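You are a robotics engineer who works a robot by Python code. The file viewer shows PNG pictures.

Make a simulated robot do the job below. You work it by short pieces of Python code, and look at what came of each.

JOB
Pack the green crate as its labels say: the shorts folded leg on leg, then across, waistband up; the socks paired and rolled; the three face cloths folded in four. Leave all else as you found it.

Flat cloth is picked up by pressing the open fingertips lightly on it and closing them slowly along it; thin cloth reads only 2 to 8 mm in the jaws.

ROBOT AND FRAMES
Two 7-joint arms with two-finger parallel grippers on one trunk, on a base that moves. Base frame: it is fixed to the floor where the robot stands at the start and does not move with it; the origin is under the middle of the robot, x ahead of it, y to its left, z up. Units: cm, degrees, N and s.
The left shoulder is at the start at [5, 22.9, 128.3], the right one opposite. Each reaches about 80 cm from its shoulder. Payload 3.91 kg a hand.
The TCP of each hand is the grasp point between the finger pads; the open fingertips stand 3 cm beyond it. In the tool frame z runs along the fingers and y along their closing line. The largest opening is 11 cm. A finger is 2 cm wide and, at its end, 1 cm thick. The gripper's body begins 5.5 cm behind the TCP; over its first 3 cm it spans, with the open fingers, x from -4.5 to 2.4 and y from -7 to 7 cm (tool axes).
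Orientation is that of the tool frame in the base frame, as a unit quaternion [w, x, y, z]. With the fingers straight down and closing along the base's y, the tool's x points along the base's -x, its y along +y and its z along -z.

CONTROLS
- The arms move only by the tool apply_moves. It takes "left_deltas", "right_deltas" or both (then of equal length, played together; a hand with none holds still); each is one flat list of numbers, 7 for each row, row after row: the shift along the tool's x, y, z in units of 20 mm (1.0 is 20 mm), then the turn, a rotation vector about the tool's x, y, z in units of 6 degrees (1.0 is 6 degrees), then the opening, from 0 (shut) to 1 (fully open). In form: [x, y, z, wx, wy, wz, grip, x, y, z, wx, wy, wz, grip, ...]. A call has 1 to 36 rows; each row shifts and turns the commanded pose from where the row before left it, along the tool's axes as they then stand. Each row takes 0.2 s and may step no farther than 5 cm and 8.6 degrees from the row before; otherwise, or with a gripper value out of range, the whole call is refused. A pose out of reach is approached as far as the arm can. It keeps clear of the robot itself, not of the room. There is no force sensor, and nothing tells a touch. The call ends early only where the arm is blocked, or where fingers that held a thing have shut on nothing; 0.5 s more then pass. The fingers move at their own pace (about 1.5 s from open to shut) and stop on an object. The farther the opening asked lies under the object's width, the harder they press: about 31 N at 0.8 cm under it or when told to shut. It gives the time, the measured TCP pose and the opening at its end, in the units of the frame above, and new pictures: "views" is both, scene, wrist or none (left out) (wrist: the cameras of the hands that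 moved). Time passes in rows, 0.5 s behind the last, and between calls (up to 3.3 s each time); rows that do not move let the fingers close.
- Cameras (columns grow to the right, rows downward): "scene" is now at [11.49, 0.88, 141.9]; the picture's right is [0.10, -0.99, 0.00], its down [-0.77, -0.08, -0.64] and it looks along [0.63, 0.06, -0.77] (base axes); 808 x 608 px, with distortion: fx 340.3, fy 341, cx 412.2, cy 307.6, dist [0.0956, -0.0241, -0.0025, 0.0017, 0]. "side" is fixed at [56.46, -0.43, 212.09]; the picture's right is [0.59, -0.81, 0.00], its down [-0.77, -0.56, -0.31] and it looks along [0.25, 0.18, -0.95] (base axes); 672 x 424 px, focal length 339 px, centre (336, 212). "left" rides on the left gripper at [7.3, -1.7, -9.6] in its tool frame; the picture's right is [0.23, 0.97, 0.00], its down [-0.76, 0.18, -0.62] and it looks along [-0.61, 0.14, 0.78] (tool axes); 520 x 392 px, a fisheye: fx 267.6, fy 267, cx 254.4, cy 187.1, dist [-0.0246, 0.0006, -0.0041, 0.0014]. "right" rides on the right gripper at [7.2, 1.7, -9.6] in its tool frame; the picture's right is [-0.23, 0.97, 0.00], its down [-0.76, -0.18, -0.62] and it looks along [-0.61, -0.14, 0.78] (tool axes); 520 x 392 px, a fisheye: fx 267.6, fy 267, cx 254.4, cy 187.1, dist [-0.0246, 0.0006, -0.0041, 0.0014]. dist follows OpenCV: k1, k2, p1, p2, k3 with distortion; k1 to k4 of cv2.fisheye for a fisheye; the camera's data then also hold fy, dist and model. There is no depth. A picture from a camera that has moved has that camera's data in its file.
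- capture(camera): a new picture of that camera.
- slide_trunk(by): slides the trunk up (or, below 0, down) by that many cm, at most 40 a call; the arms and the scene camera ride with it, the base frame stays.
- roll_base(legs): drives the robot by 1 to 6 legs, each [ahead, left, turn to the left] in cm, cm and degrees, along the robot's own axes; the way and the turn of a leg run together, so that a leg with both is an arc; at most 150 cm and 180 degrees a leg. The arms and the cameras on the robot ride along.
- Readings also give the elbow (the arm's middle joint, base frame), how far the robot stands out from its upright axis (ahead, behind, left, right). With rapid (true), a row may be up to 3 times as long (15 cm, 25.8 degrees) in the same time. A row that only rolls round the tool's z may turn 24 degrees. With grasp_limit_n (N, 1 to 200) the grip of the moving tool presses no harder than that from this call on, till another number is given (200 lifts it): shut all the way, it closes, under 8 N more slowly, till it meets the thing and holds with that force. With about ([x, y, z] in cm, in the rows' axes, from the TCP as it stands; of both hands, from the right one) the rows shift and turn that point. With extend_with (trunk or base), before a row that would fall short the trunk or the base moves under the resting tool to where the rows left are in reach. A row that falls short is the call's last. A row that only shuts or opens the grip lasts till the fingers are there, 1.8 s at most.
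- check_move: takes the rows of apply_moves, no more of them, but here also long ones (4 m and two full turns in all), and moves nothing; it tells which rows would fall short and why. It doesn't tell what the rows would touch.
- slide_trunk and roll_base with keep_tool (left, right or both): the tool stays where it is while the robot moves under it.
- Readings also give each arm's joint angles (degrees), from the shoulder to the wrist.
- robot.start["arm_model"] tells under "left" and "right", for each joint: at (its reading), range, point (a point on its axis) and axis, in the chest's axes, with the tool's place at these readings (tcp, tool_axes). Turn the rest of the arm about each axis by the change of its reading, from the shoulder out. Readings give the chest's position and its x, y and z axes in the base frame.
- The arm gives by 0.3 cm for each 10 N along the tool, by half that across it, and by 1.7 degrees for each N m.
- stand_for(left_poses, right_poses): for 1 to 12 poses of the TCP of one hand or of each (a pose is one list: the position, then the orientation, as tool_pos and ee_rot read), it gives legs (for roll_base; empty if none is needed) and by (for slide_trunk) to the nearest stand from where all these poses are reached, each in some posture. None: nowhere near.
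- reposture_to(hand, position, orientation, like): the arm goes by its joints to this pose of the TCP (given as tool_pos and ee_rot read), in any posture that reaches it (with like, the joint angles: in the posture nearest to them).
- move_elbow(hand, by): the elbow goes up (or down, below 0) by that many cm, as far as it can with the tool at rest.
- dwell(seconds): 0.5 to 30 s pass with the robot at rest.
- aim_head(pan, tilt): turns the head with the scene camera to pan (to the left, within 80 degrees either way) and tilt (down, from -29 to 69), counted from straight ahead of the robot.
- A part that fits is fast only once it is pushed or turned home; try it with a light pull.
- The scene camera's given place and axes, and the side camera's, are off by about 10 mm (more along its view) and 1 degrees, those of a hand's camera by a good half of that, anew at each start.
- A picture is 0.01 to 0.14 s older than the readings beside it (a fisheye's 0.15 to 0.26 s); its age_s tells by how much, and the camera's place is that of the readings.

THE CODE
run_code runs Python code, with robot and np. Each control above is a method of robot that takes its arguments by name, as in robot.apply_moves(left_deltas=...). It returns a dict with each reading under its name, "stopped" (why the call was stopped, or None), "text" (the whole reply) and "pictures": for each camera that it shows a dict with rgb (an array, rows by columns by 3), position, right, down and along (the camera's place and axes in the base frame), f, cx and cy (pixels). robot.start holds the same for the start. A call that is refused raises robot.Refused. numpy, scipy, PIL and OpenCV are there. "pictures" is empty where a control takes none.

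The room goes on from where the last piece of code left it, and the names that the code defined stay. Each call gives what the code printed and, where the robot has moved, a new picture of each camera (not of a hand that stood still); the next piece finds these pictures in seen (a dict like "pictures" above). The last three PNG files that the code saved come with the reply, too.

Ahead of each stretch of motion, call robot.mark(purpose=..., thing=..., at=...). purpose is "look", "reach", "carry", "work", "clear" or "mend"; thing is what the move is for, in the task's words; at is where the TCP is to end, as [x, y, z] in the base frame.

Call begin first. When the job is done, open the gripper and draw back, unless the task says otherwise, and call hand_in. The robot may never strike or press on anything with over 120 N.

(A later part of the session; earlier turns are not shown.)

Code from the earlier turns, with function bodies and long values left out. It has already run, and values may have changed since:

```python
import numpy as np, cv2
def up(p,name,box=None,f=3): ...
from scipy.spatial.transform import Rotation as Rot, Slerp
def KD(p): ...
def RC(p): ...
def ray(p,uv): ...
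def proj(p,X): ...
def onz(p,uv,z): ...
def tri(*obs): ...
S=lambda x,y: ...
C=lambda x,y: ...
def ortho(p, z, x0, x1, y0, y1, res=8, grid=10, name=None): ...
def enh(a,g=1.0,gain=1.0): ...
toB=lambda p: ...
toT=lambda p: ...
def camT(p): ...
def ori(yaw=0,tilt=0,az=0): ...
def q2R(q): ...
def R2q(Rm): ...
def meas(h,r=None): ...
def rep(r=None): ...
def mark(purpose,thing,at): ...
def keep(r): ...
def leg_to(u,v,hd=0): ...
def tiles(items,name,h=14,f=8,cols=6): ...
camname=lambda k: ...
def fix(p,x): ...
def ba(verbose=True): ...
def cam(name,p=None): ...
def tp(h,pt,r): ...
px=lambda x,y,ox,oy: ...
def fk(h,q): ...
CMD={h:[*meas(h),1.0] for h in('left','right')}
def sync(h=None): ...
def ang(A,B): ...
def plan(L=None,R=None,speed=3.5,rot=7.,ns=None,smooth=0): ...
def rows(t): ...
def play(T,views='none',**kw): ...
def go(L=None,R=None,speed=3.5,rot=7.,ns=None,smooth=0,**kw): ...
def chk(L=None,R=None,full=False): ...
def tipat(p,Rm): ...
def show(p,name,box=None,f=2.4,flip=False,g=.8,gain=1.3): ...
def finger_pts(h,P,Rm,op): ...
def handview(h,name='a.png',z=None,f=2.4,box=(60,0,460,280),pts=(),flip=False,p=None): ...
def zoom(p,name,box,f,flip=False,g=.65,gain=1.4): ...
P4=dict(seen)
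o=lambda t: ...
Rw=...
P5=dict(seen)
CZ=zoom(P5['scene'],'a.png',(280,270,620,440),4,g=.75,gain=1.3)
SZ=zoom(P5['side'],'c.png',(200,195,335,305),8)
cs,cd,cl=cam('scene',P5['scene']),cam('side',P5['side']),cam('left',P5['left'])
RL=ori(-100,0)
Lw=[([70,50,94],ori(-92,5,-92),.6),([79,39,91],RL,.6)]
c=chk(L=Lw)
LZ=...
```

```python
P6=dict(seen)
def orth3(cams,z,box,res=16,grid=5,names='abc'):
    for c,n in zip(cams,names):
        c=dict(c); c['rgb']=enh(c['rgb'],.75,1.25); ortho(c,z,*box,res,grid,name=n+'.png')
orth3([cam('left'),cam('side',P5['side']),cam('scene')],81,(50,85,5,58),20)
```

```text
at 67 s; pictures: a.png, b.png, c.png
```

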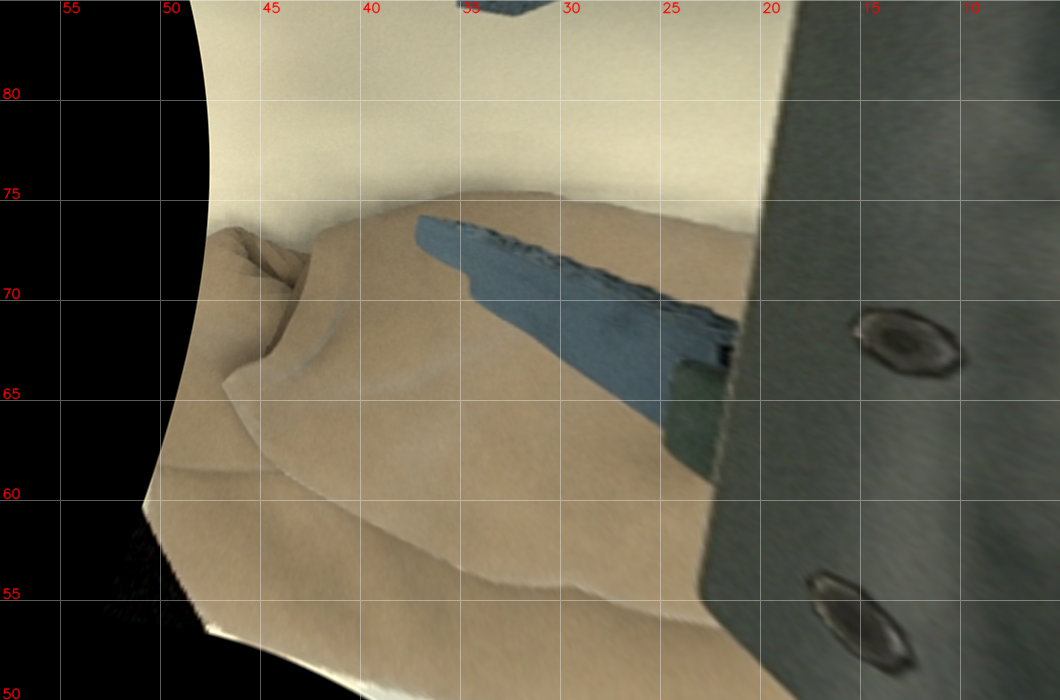

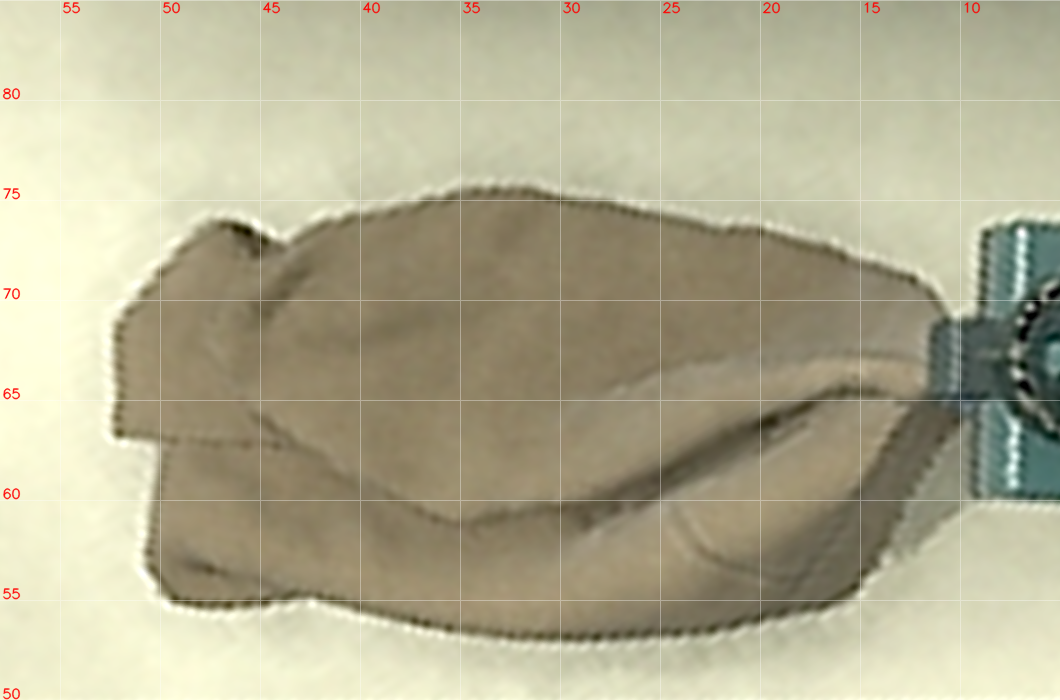

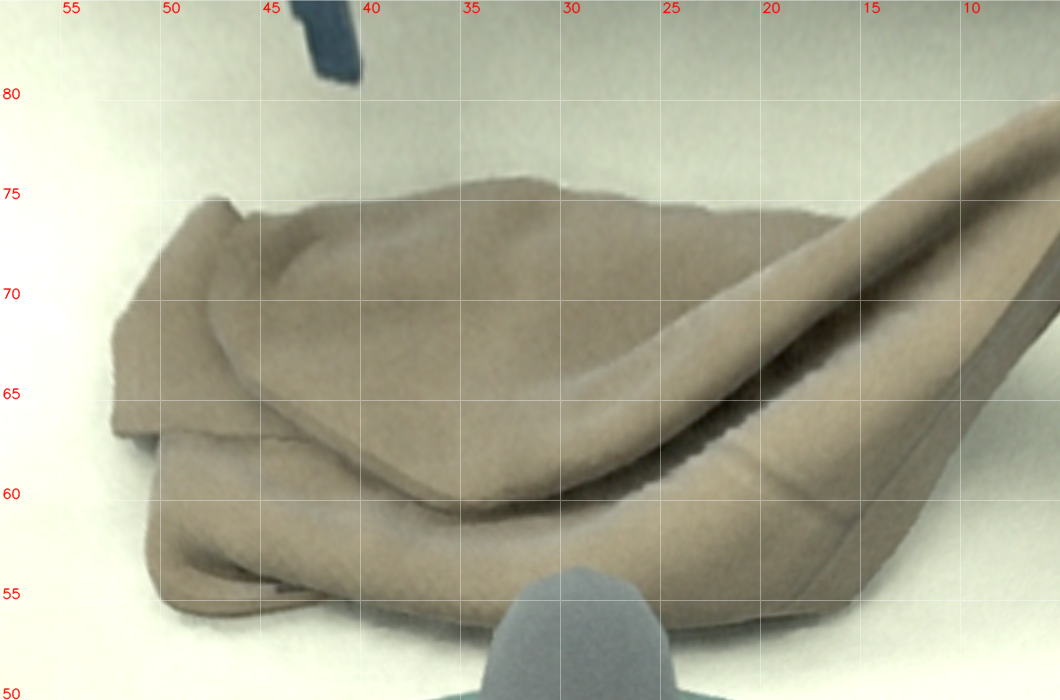

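```python
def close_wps(h,n=5):
    p,Rm,g=CMD[h]; gs=np.linspace(g,.14,n+1)[1:]
    return [(p+np.array([0,0,.02*(i+1)]),None,x) for i,x in enumerate(gs)]+[(None,None,0)]
def close(*hs,n=5,**kw):
    return go(**{h[0].upper():close_wps(h,n) for h in hs},**kw)
RL=ori(-99)
r=go(L=[([74.2,29,87],RL,.44),([73.9,28.9,84.5],RL,.44),([73.9,28.9,83.35],RL,.44)],speed=[3,1.5,.7],smooth=0,views='wrist'); rep()
show(r['pictures']['left'],'a.png',(120,20,400,270),3.5,True)
```

```text
left tcp [74.08 28.96 83.95] tip [74.06 28.95 80.95] z [-0.01 -0.   -1.  ] y [ 0.99 -0.16 -0.01] open 4.84 elb [ 54.  51. 103.] q [ 60.   2. -67.  60.  54. -92. -48.]
right tcp [64.89  6.78 98.66] tip [64.95  8.05 95.94] z [ 0.02  0.42 -0.91] y [-1.    0.04 -0.01] open 0.32 elb [ 42. -20. 112.] q [ 64.  62. -62. 109.  97. -80. -45.]
t 68.7 chest [ 21.9  29.  118.3] head 0.1 out [58.0, 30.0, 30.0, 56.0]
at 69 s; pictures: scene, left, side, a.png
```

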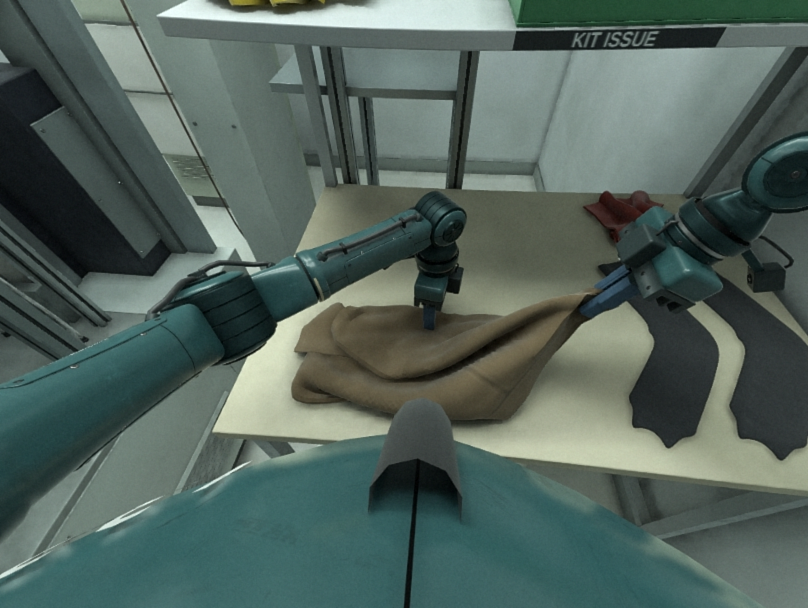

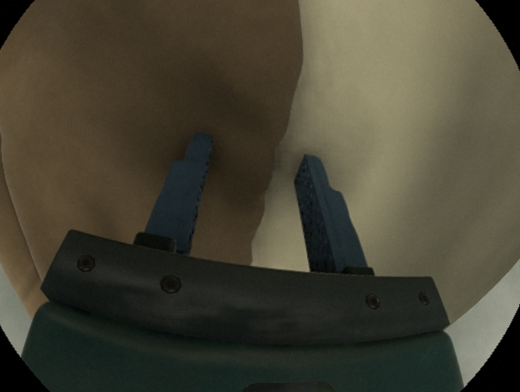

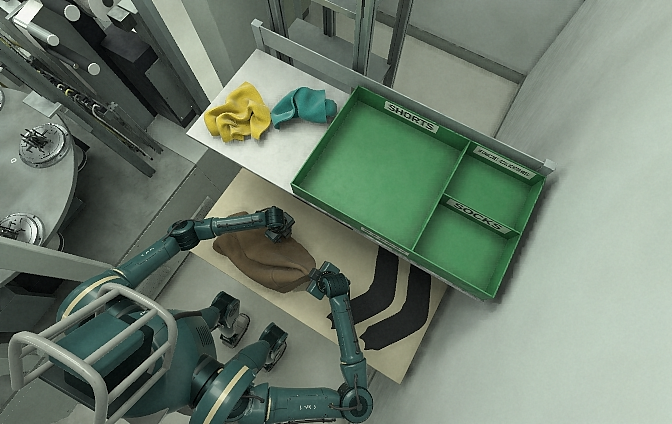

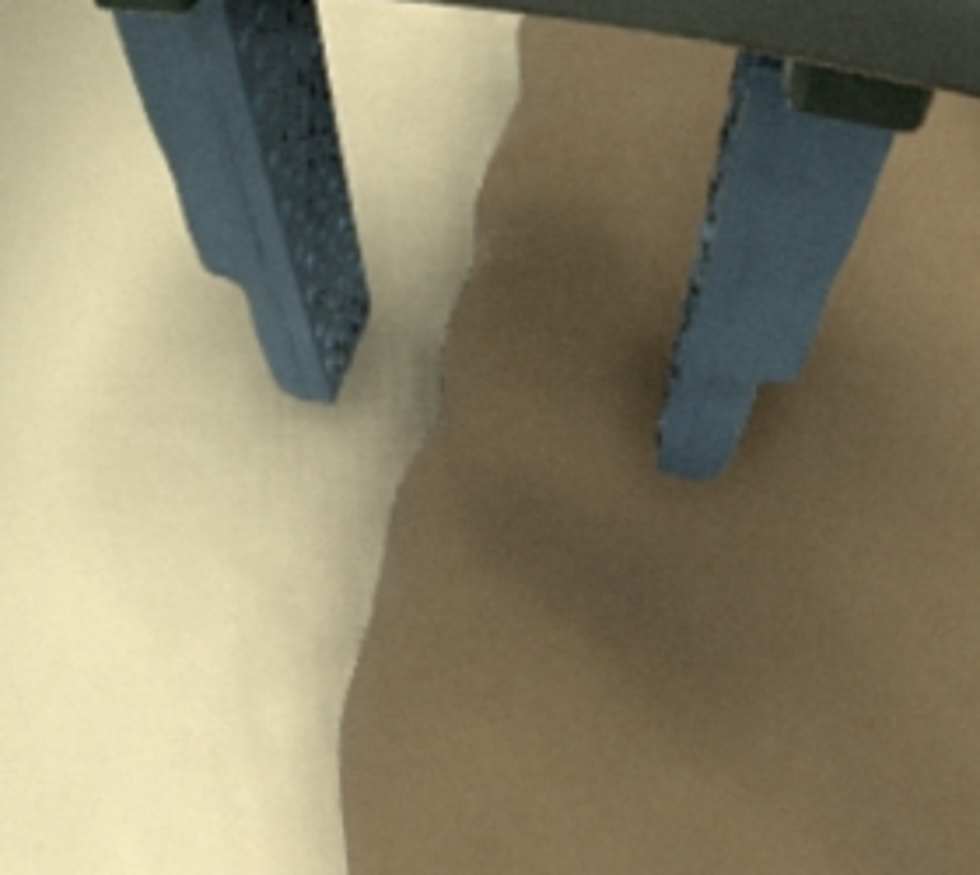

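```python
r=close('left',views='wrist'); rep()
show(r['pictures']['left'],'a.png',(120,20,400,270),3.5,True)
mark('work','shorts',[70,34,97])
r=go(L=[([73,29.5,89],None,0),([70,33,97],ori(-92,10,-92),0)],speed=2,smooth=1,views='wrist'); rep()
```

```text
left tcp [73.95 28.89 83.91] tip [73.95 28.9  80.91] z [-0.  0. -1.] y [ 0.99 -0.16 -0.  ] open 0.64 elb [ 54.  51. 103.] q [ 60.   2. -67.  61.  53. -92. -48.]
right tcp [64.88  6.77 98.69] tip [64.94  8.04 95.97] z [ 0.02  0.42 -0.91] y [-1.    0.04 -0.01] open 0.32 elb [ 42. -20. 112.] q [ 64.  62. -62. 109.  97. -80. -44.]
t 75.1 chest [ 21.8  29.  118.3] head 0.1 out [58.0, 30.0, 30.0, 56.0]
left tcp [70.06 33.06 96.97] tip [70.05 32.55 94.01] z [-0.   -0.17 -0.99] y [ 1.   -0.04  0.  ] open 0.26 elb [ 54.  60. 106.] q [  63.   18.  -58.   90.   68. -102.  -31.]
right tcp [65.    6.74 98.66] tip [65.06  8.01 95.94] z [ 0.02  0.42 -0.91] y [-1.    0.04 -0.01] open 0.32 elb [ 42. -20. 112.] q [ 64.  62. -62. 109.  97. -80. -45.]
t 77.2 chest [ 21.9  28.9 118.3] head 0.1 out [54.0, 30.0, 38.0, 56.0]
at 77 s; pictures: scene, left, side, a.png
```

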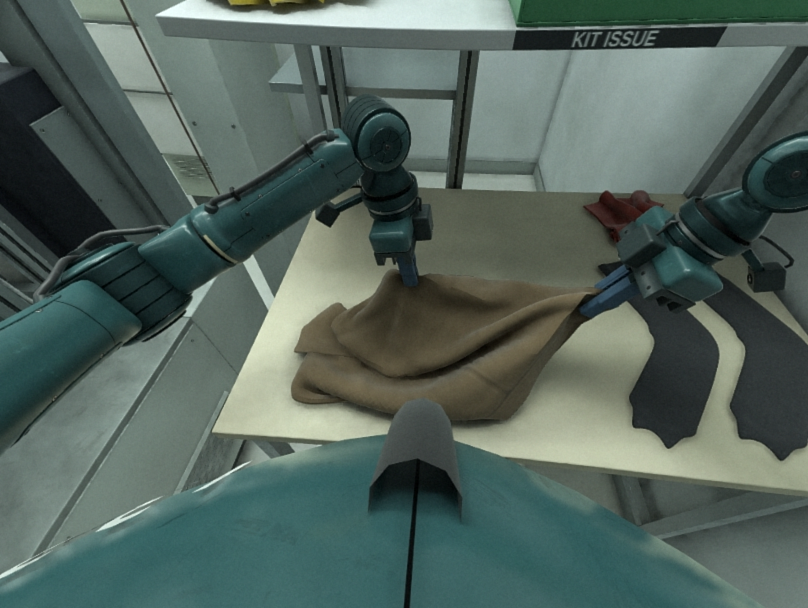

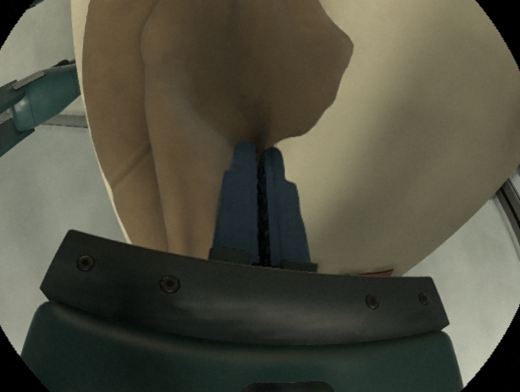

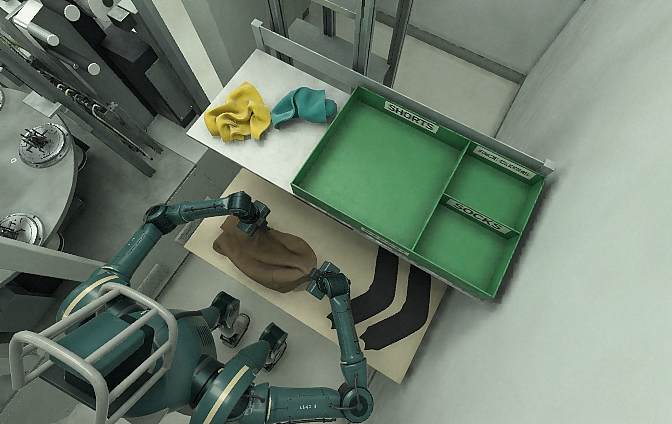

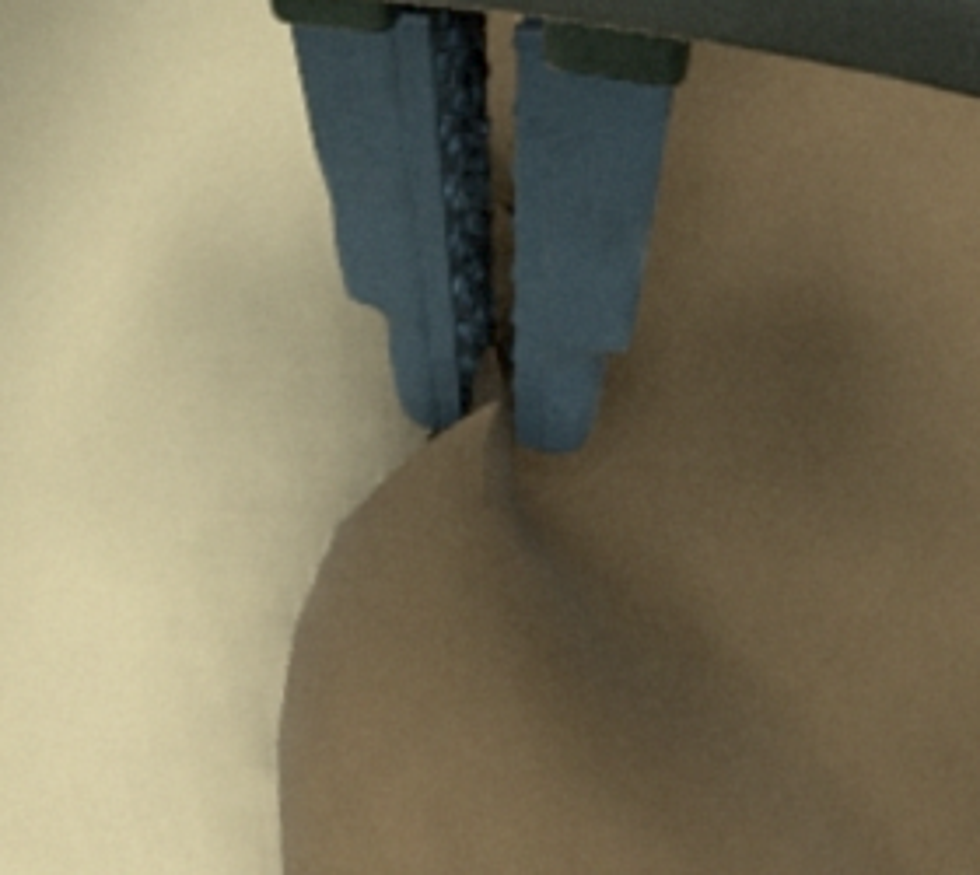

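```python
def oL(t,i=0): return Rot.from_euler('y',-t,degrees=True).as_matrix()@ori(-90,i,-90)
def oR(t,i=0): return Rot.from_euler('y',-t,degrees=True).as_matrix()@ori(90,i,90)
def W(tip,Rm,g=0): return (tipat(tip,Rm),Rm,g)
Lw=[W([67,39,108],oL(20,10)),W([66,42,122],oL(38,10)),W([66,42.5,135],oL(55,10))]
Rw=[W([67,12.5,108],oR(20,15)),W([66,15,122],oR(38,10)),W([66,15.5,135],oR(55,10))]
c=chk(L=Lw,R=Rw)
if 'every row' in c['text']:
    mark('work','shorts',Lw[-1][0])
    r=go(L=Lw,R=Rw,speed=2.6,smooth=2); r=keep(robot.dwell(seconds=1)); rep()
```

```text
every row is in reach
left tcp [ 63.64  43.08 136.61] tip [ 66.06  42.55 134.92] z [ 0.81 -0.17 -0.56] y [0.57 0.   0.82] open 0.26 elb [ 49.  71. 130.] q [ 115.   41.  -55.  114.   79. -102.  -25.]
right tcp [ 63.55  14.94 136.59] tip [ 65.97  15.47 134.9 ] z [ 0.81  0.18 -0.56] y [-0.57  0.   -0.82] open 0.32 elb [ 48. -13. 130.] q [ 116.   41.  -56.  114.   79. -102.  -24.]
t 82.7 chest [ 22.   29.  118.3] head 0.1 out [45.0, 30.0, 49.0, 49.0]
at 83 s; pictures: scene, right, left, side
```

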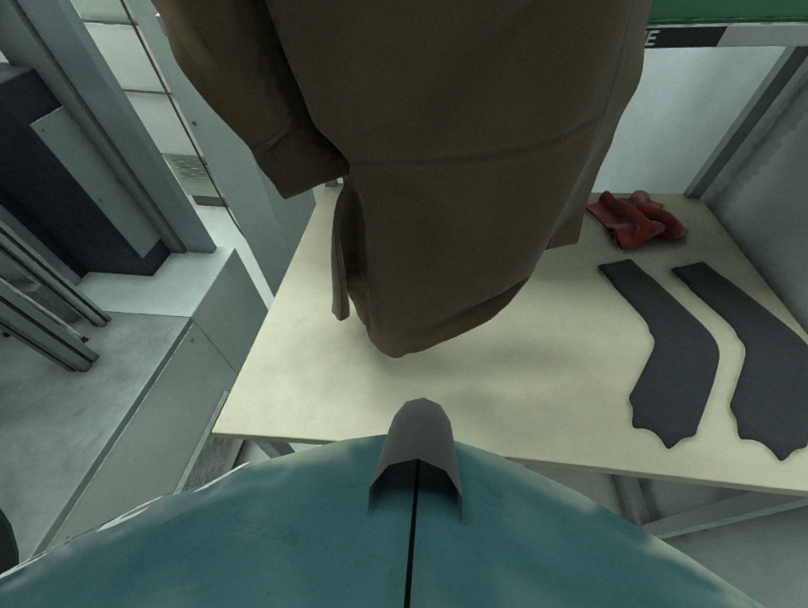

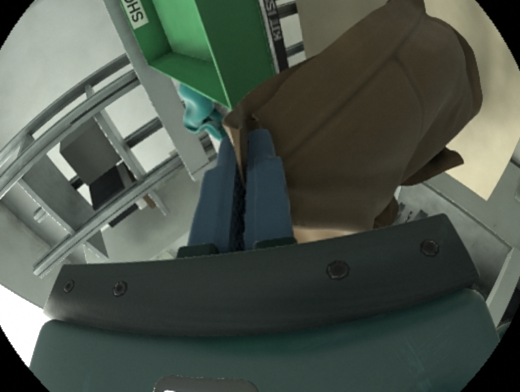

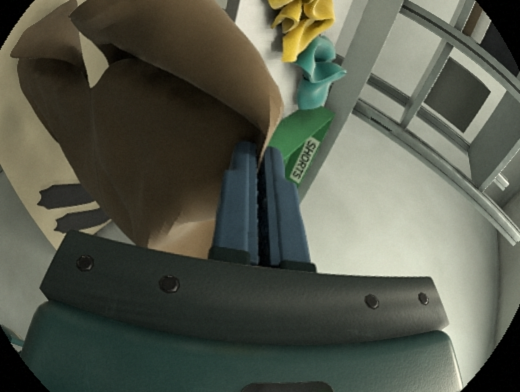

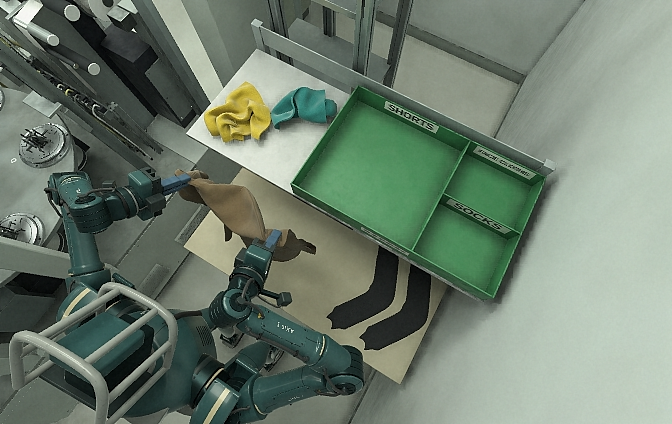

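```python
P7=dict(seen)
CZ=zoom(P7['scene'],'a.png',(140,0,680,380),2.4,g=.6,gain=1.4)
LZ=zoom(P7['left'],'b.png',(0,0,320,270),3.5,False,.6,1.5)
SZ=zoom(P7['side'],'c.png',(160,150,340,290),6.5)
```

```text
at 83 s; pictures: a.png, b.png, c.png
```

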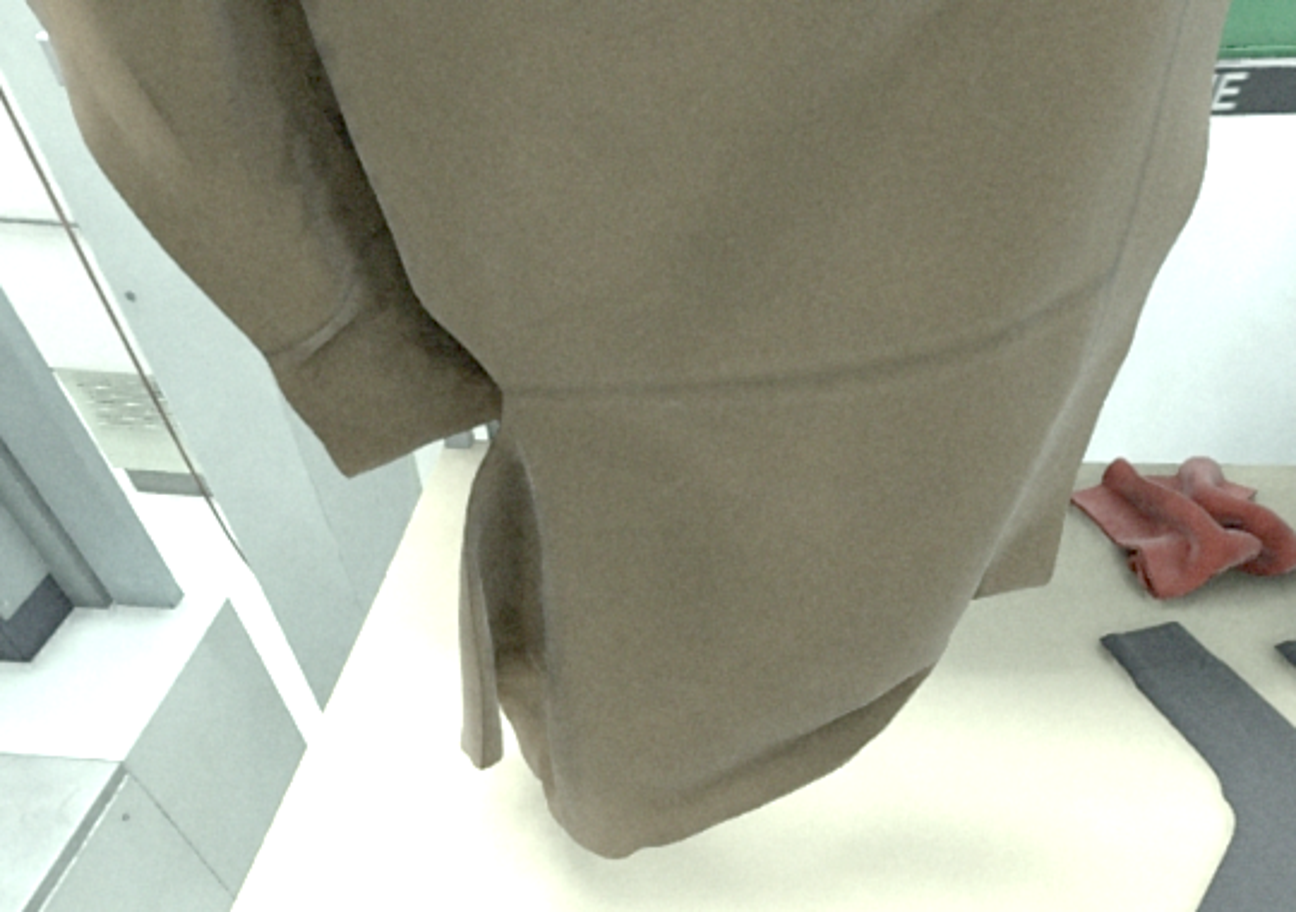

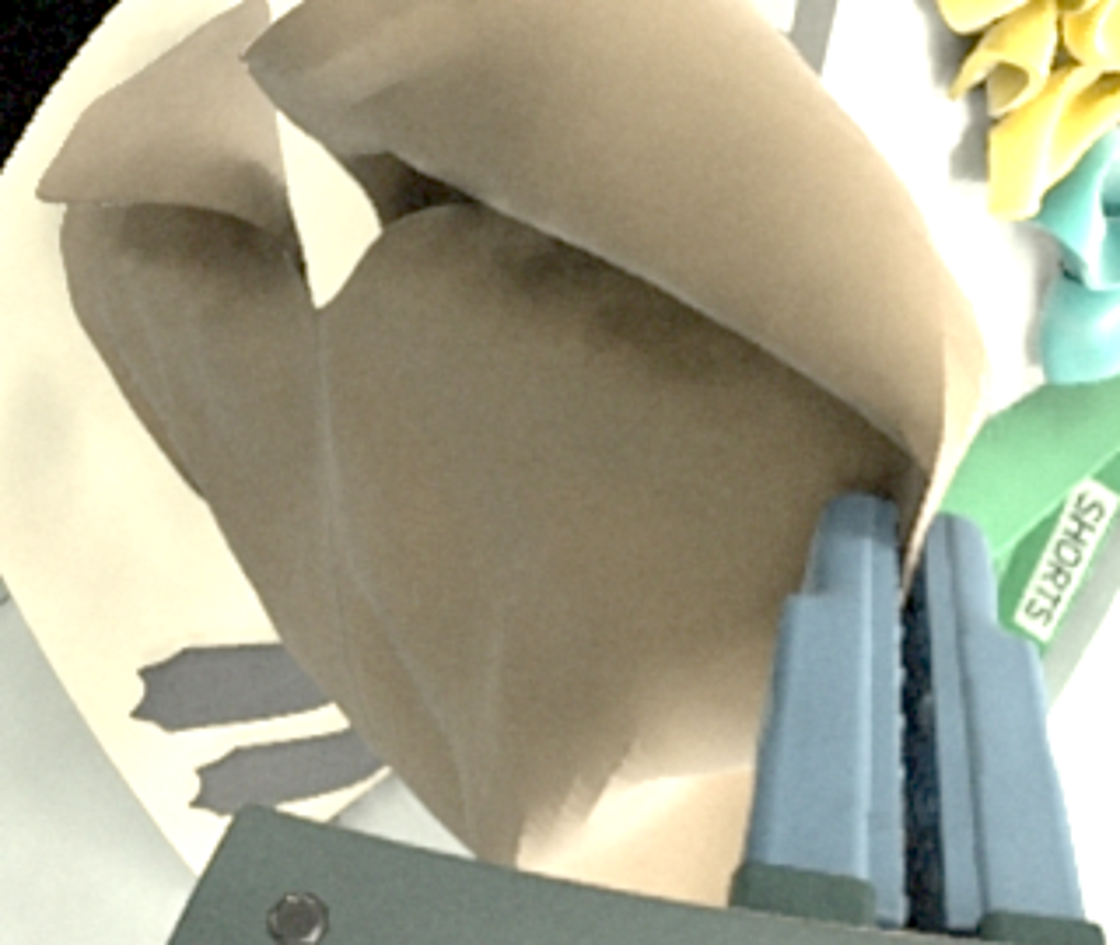

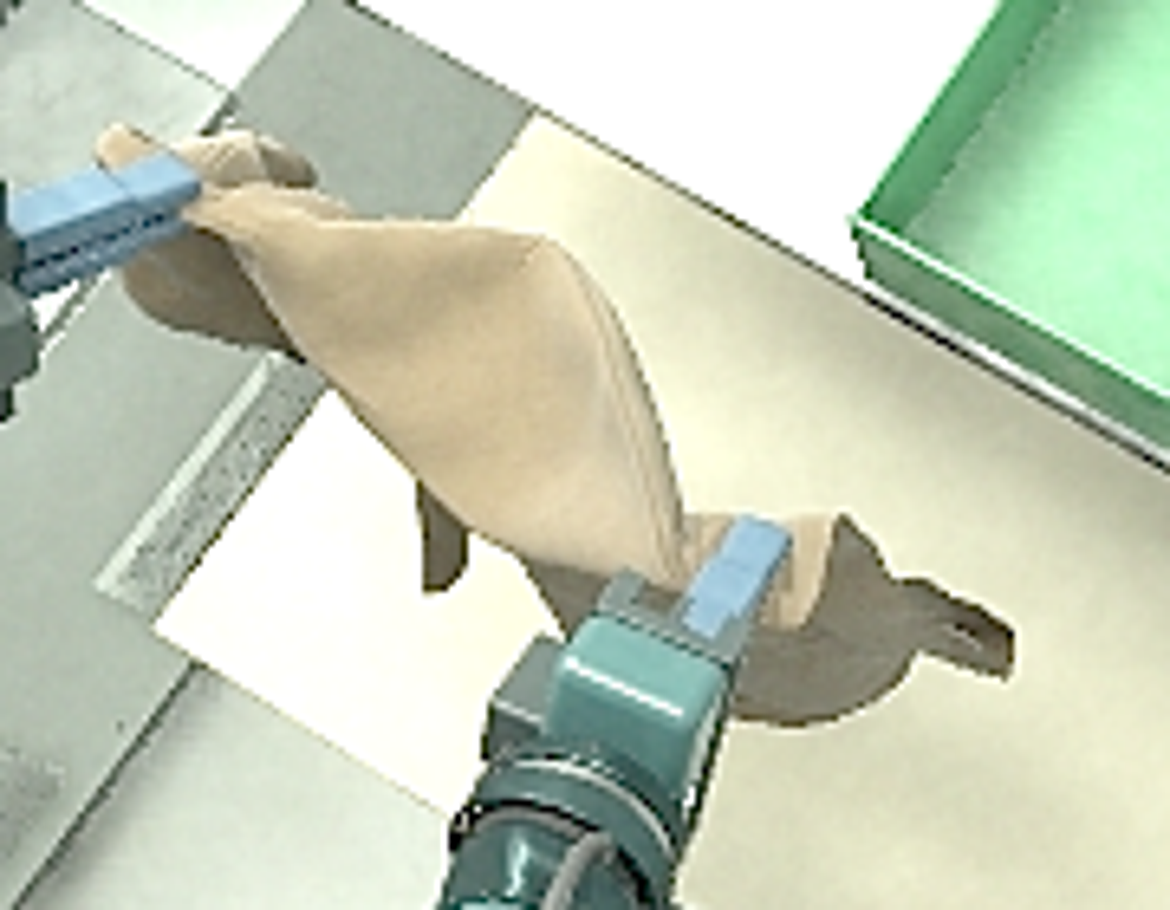

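```python
def onv(p,uv,v):
    d=ray(p,uv); t=(v-p['position'][1])/d[:,1]; return (p['position']+d*t[:,None]).squeeze()
zoom(P4['left'],'a.png',(0,60,160,390),3,True,.6,1.3); zoom(P5['left'],'b.png',(0,0,220,300),3.3,True,.6,1.3)
c4=cam('left',P4['left']); c5=cam('left',P5['left'])
print(onv(c4,[(38,200),(30,150),(20,120),(22,240),(8,105)],29)-[21.9,0,0])
print(onv(c5,[(40,225),(22,180),(10,150)],29)-[21.9,0,0])
print(onv(c5,[(125,45),(100,45),(60,65)],42)-[21.9,0,0])
cs,cd,cl=cam('scene',P7['scene']),cam('side',P7['side']),cam('left',P7['left'])
print('crotch',tri((cs,(349,163)),(cl,(91,88))),'X',tri((cs,(285,198)),(cl,(70,17))),'I2',tri((cs,(341,320)),(cl,(11,55))))
print('W2',tri((cs,(577,243)),(cd,(315,254))))
```

```text
[[ 16.87  29.   117.73]
 [ 15.69  29.   109.8 ]
 [ 13.28  29.   105.41]
 [ 11.22  29.   126.56]
 [ 10.12  29.   103.22]]
[[  9.05  29.    92.46]
 [ -0.74  29.    84.93]
 [-10.02  29.    78.64]]
[[ 6.93 42.   46.88]
 [ 0.32 42.   48.9 ]
 [-3.31 42.   62.02]]
crotch (array([ 65.72,  38.21, 114.47]), [array([-2.1,  2.3]), array([2. , 1.7])]) X (array([ 65.27,  45.89, 110.37]), [array([-1.6,  1.2]), array([1.4, 1.1])]) I2 (array([59.02, 40.61, 96.73]), [array([-2. ,  1.4]), array([1.4, 0.9])])
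W2 (array([ 70.8 ,  10.17, 102.21]), [array([-0.9, -0.5]), array([0.2, 0.4])])
at 83 s; pictures: a.png, b.png
```

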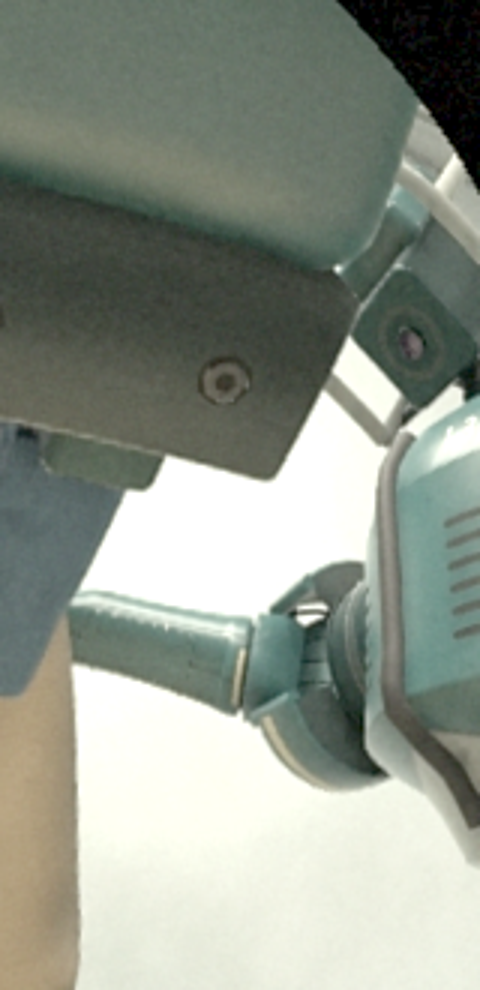

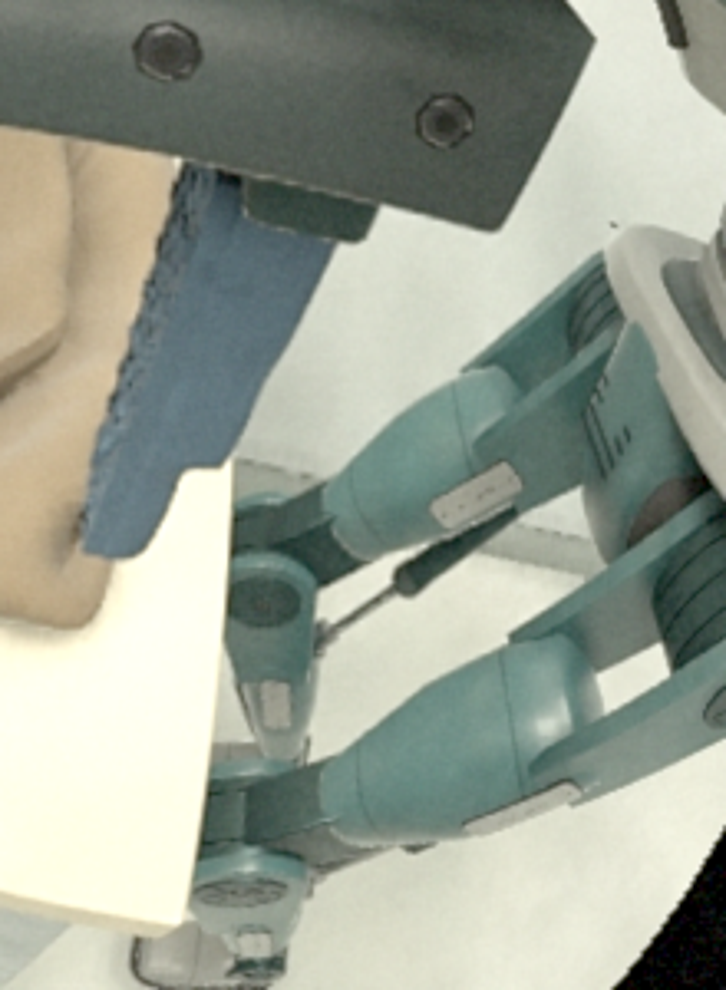

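```python
mark('work','shorts',[42,43,91])
r=keep(robot.roll_base(legs=[leg_to(9,29)])); sync(); rep()
Lw=[W([43,43,131],oL(40,8)),W([42,43.2,112],oL(15,5)),W([42,43.2,90],oL(0,0))]
Rw=[W([43,15,131],oR(40,8)),W([42,14.8,112],oR(15,5)),W([42,14.8,90],oR(0,0))]
c=chk(L=Lw,R=Rw)
if 'every row' in c['text']:
    r=go(L=Lw,R=Rw,speed=3,smooth=2); rep()
```

```text
left tcp [ 50.78  43.14 136.68] tip [ 53.2   42.61 134.99] z [ 0.81 -0.18 -0.56] y [ 0.57 -0.    0.82] open 0.26 elb [ 36.  71. 130.] q [ 115.   41.  -55.  114.   79. -102.  -25.]
right tcp [ 50.58  14.95 136.65] tip [ 53.    15.47 134.96] z [ 0.81  0.18 -0.56] y [-0.57  0.01 -0.82] open 0.32 elb [ 36. -13. 130.] q [ 116.   41.  -56.  114.   79. -102.  -24.]
t 84.5 chest [  9.   29.1 118.3] head -0.2 out [45.0, 30.0, 49.0, 49.0]
every row is in reach
left tcp [42.04 43.19 93.01] tip [42.04 43.19 90.01] z [ 0. -0. -1.] y [1. 0. 0.] open 0.26 elb [ 37.  73. 116.] q [ 85.  46. -98. 129.  80. -83.  -5.]
right tcp [42.03 14.77 92.93] tip [42.03 14.77 89.93] z [ 0.  0. -1.] y [-1.  0.  0.] open 0.32 elb [ 37. -15. 116.] q [  86.   45. -100.  129.   80.  -82.   -6.]
t 89.4 chest [  9.   29.1 118.3] head -0.2 out [39.0, 30.0, 50.0, 50.0]
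at 89 s; pictures: scene, right, left, side
```

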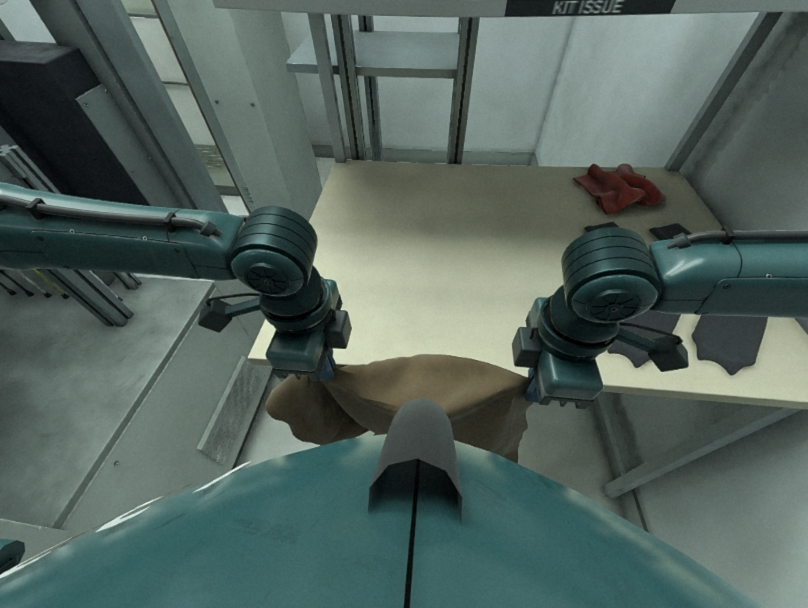

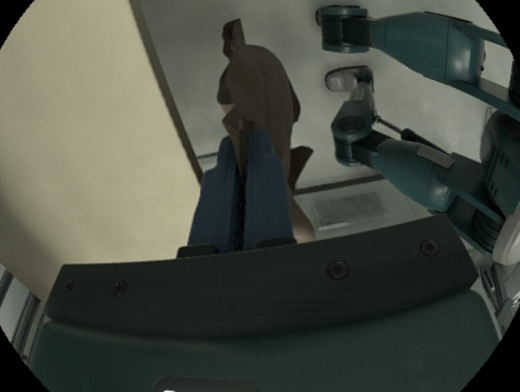

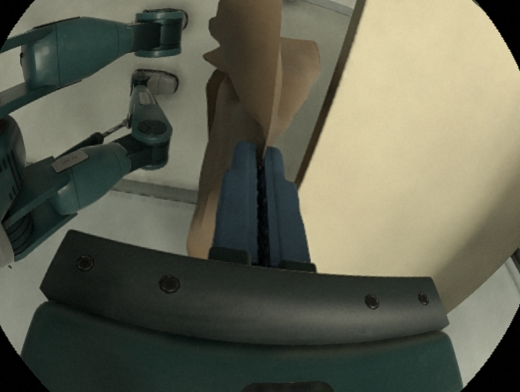

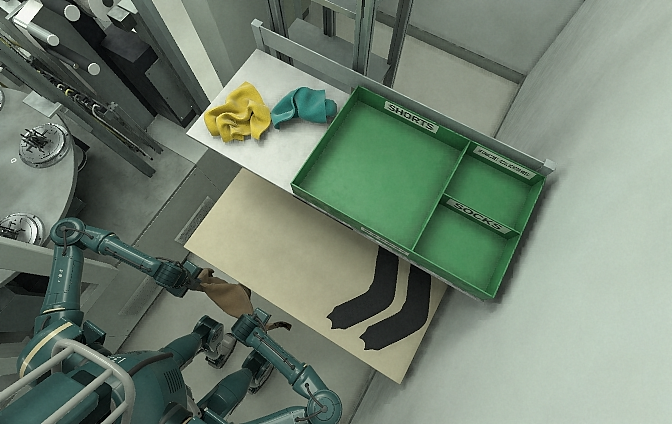

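```python
Lw=[W([50,41.5,88],oL(0,0)),W([58,40.5,86],oL(0,0)),W([70,40,85],oL(8,0))]
Rw=[W([50,13,88],oR(0,0)),W([58,12,86],oR(0,0)),W([70,11.5,85],oR(8,0))]
c=chk(L=Lw,R=Rw)
if 'every row' in c['text']:
    mark('work','shorts',Lw[-1][0])
    r=go(L=Lw,R=Rw,speed=2,smooth=2); rep()
```

```text
every row is in reach
left tcp [69.59 39.91 87.93] tip [70.01 39.91 84.96] z [ 0.14  0.   -0.99] y [0.99 0.   0.14] open 0.26 elb [ 44.  58. 113.] q [ 80.  16. -95.  58.  80. -73. -46.]
right tcp [69.54 11.44 88.  ] tip [69.96 11.44 85.03] z [ 0.14  0.   -0.99] y [-0.99 -0.   -0.14] open 0.32 elb [ 43.  -5. 114.] q [ 81.  24. -97.  62.  83. -71. -51.]
t 97.2 chest [  9.   29.1 118.3] head -0.2 out [65.0, 30.0, 36.0, 40.0]
at 97 s; pictures: scene, right, left, side
```

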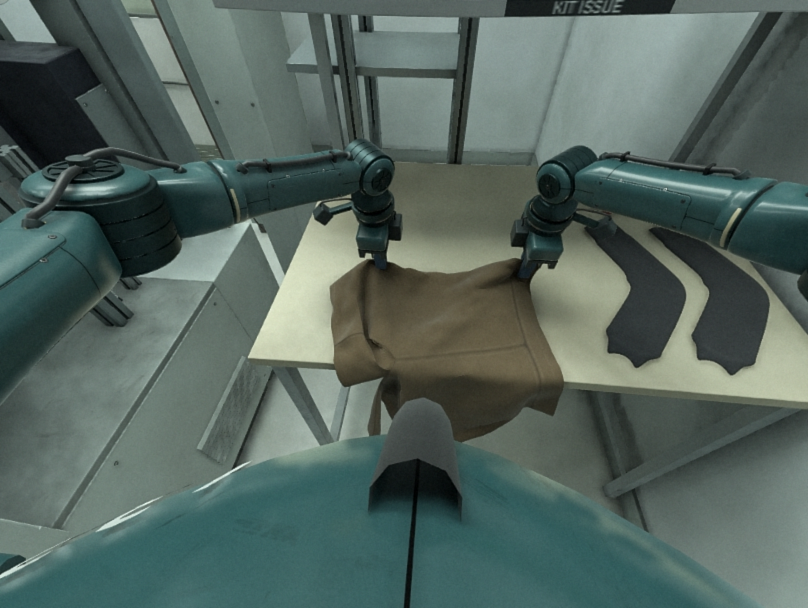

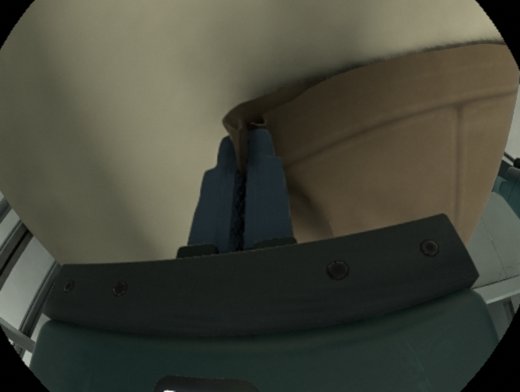

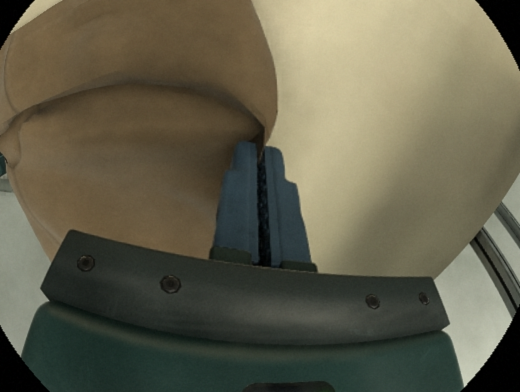

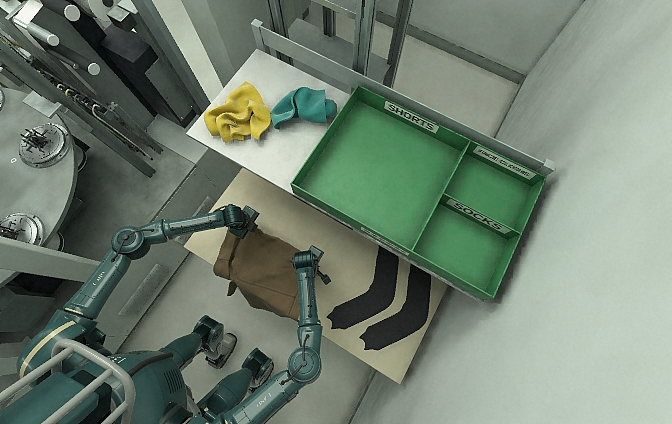

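```python
mark('work','shorts',[89.6,40,88])
r=keep(robot.roll_base(legs=[leg_to(29,29)])); sync(); rep()
```

```text
left tcp [89.32 40.13 87.93] tip [89.75 40.13 84.96] z [ 0.14  0.   -0.99] y [0.99 0.   0.14] open 0.26 elb [ 64.  58. 113.] q [ 80.  16. -95.  58.  80. -73. -46.]
right tcp [89.37 11.65 87.92] tip [89.79 11.66 84.95] z [ 0.14  0.   -0.99] y [-0.99 -0.01 -0.14] open 0.32 elb [ 62.  -5. 114.] q [ 81.  24. -97.  62.  83. -71. -51.]
t 99.3 chest [ 28.8  29.  118.3] head -0.2 out [66.0, 30.0, 36.0, 40.0]
at 99 s; pictures: scene, right, left, side
```

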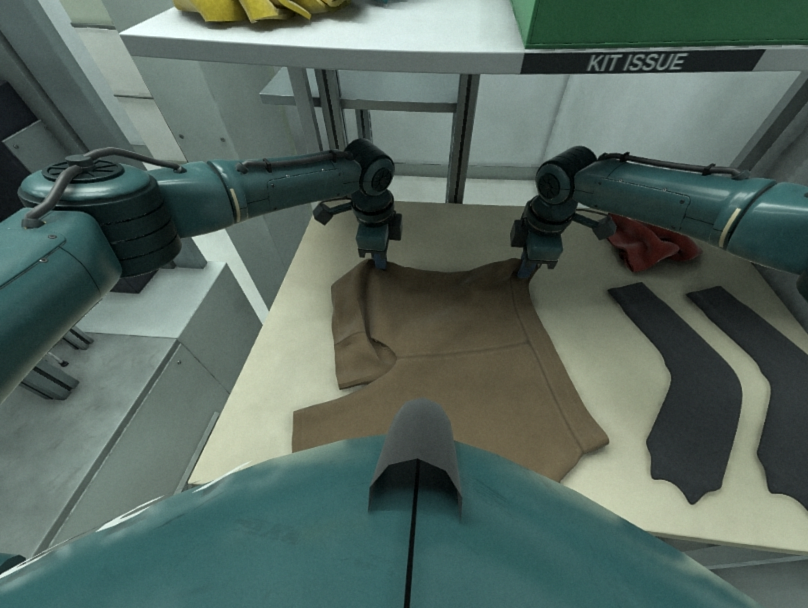

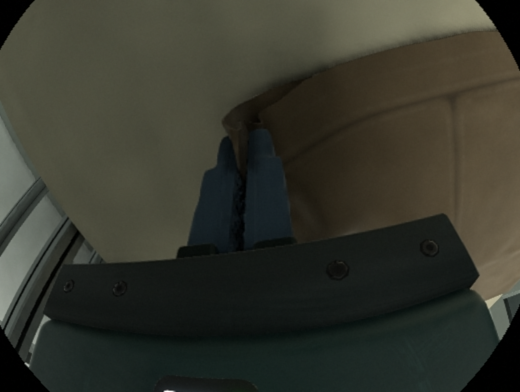

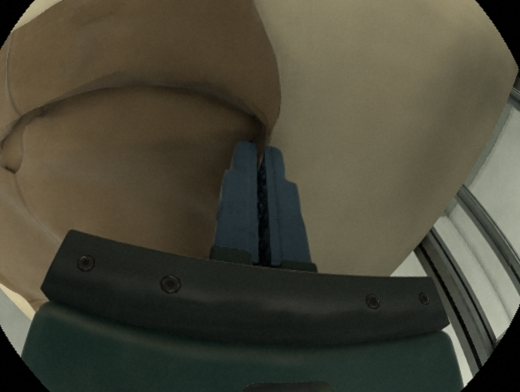

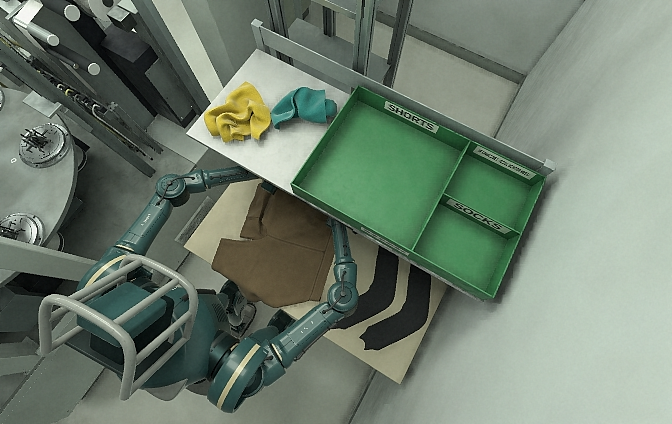

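```python
P8=dict(seen)
orth3([cam('side'),cam('scene')],80.6,(42,102,-5,62),15)
```

```text
at 99 s; pictures: a.png, b.png
```

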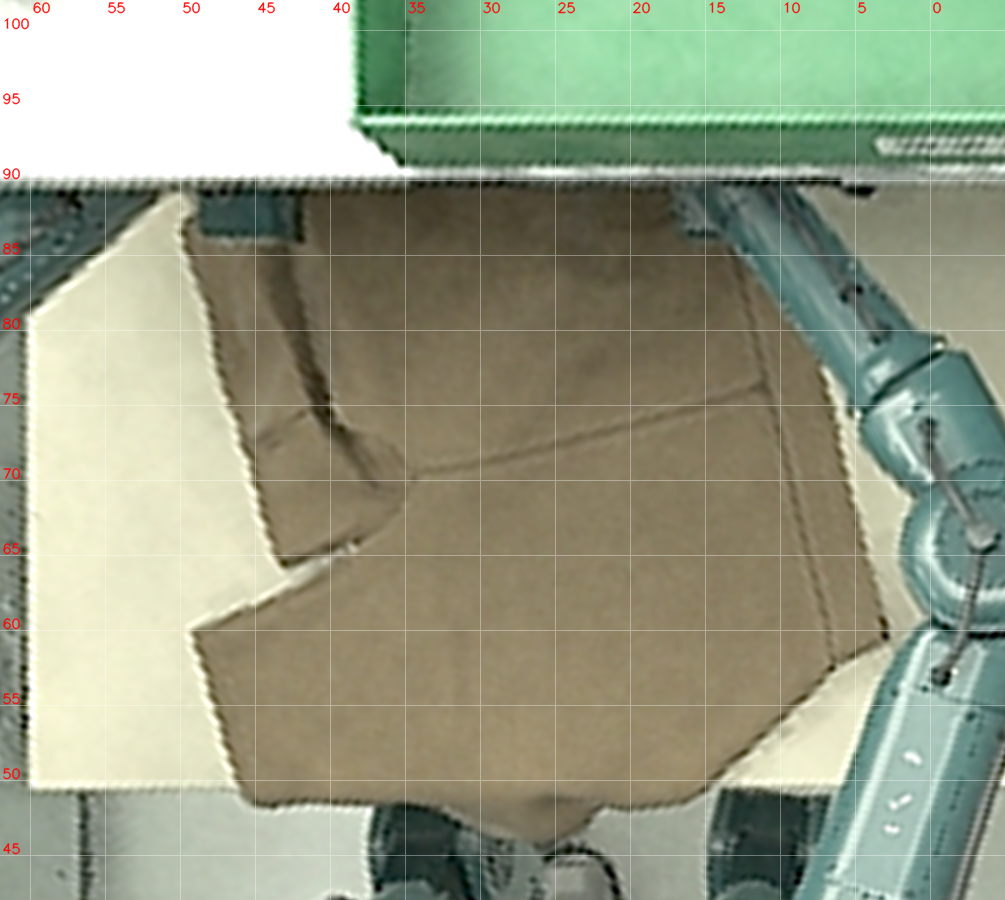

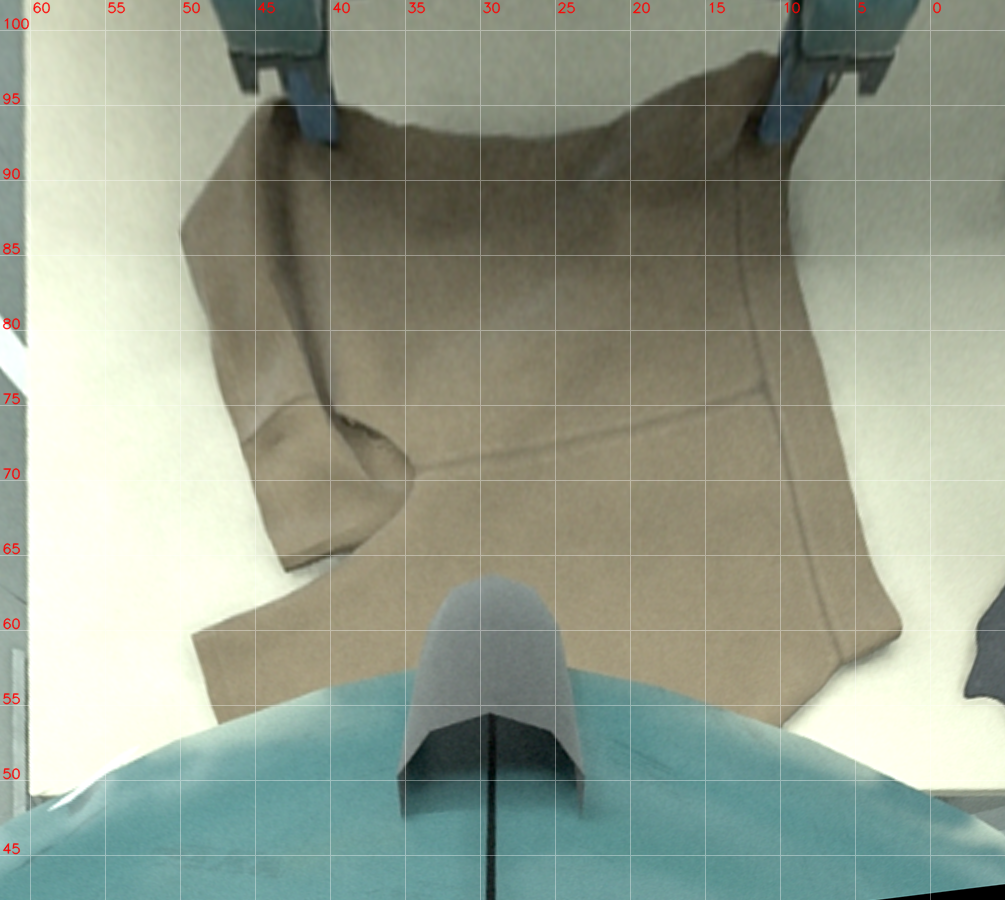

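```python
mark('reach','shorts',[87,48,88])
Lw=[W([90.5,42,82.5],oL(5,0),0),(None,None,.4),W([90,43,86],oL(3,0),.45),W([86.5,48.5,86],ori(-80),.45)]
c=chk(L=Lw)
if 'every row' in c['text']:
    r=go(L=Lw,speed=2,views='wrist'); rep()
```

```text
every row is in reach
left tcp [86.43 48.52 89.01] tip [86.43 48.53 86.01] z [-0.  0. -1.] y [0.99 0.17 0.  ] open 4.93 elb [ 62.  65. 114.] q [ 80.  28. -93.  64.  86. -80. -43.]
right tcp [89.41 11.66 87.95] tip [89.83 11.66 84.98] z [ 0.14  0.   -0.99] y [-0.99 -0.01 -0.14] open 0.32 elb [ 63.  -5. 114.] q [ 81.  24. -97.  62.  83. -71. -51.]
t 102.9 chest [ 28.8  29.  118.3] head -0.2 out [65.0, 30.0, 42.0, 40.0]
at 103 s; pictures: scene, left, side
```

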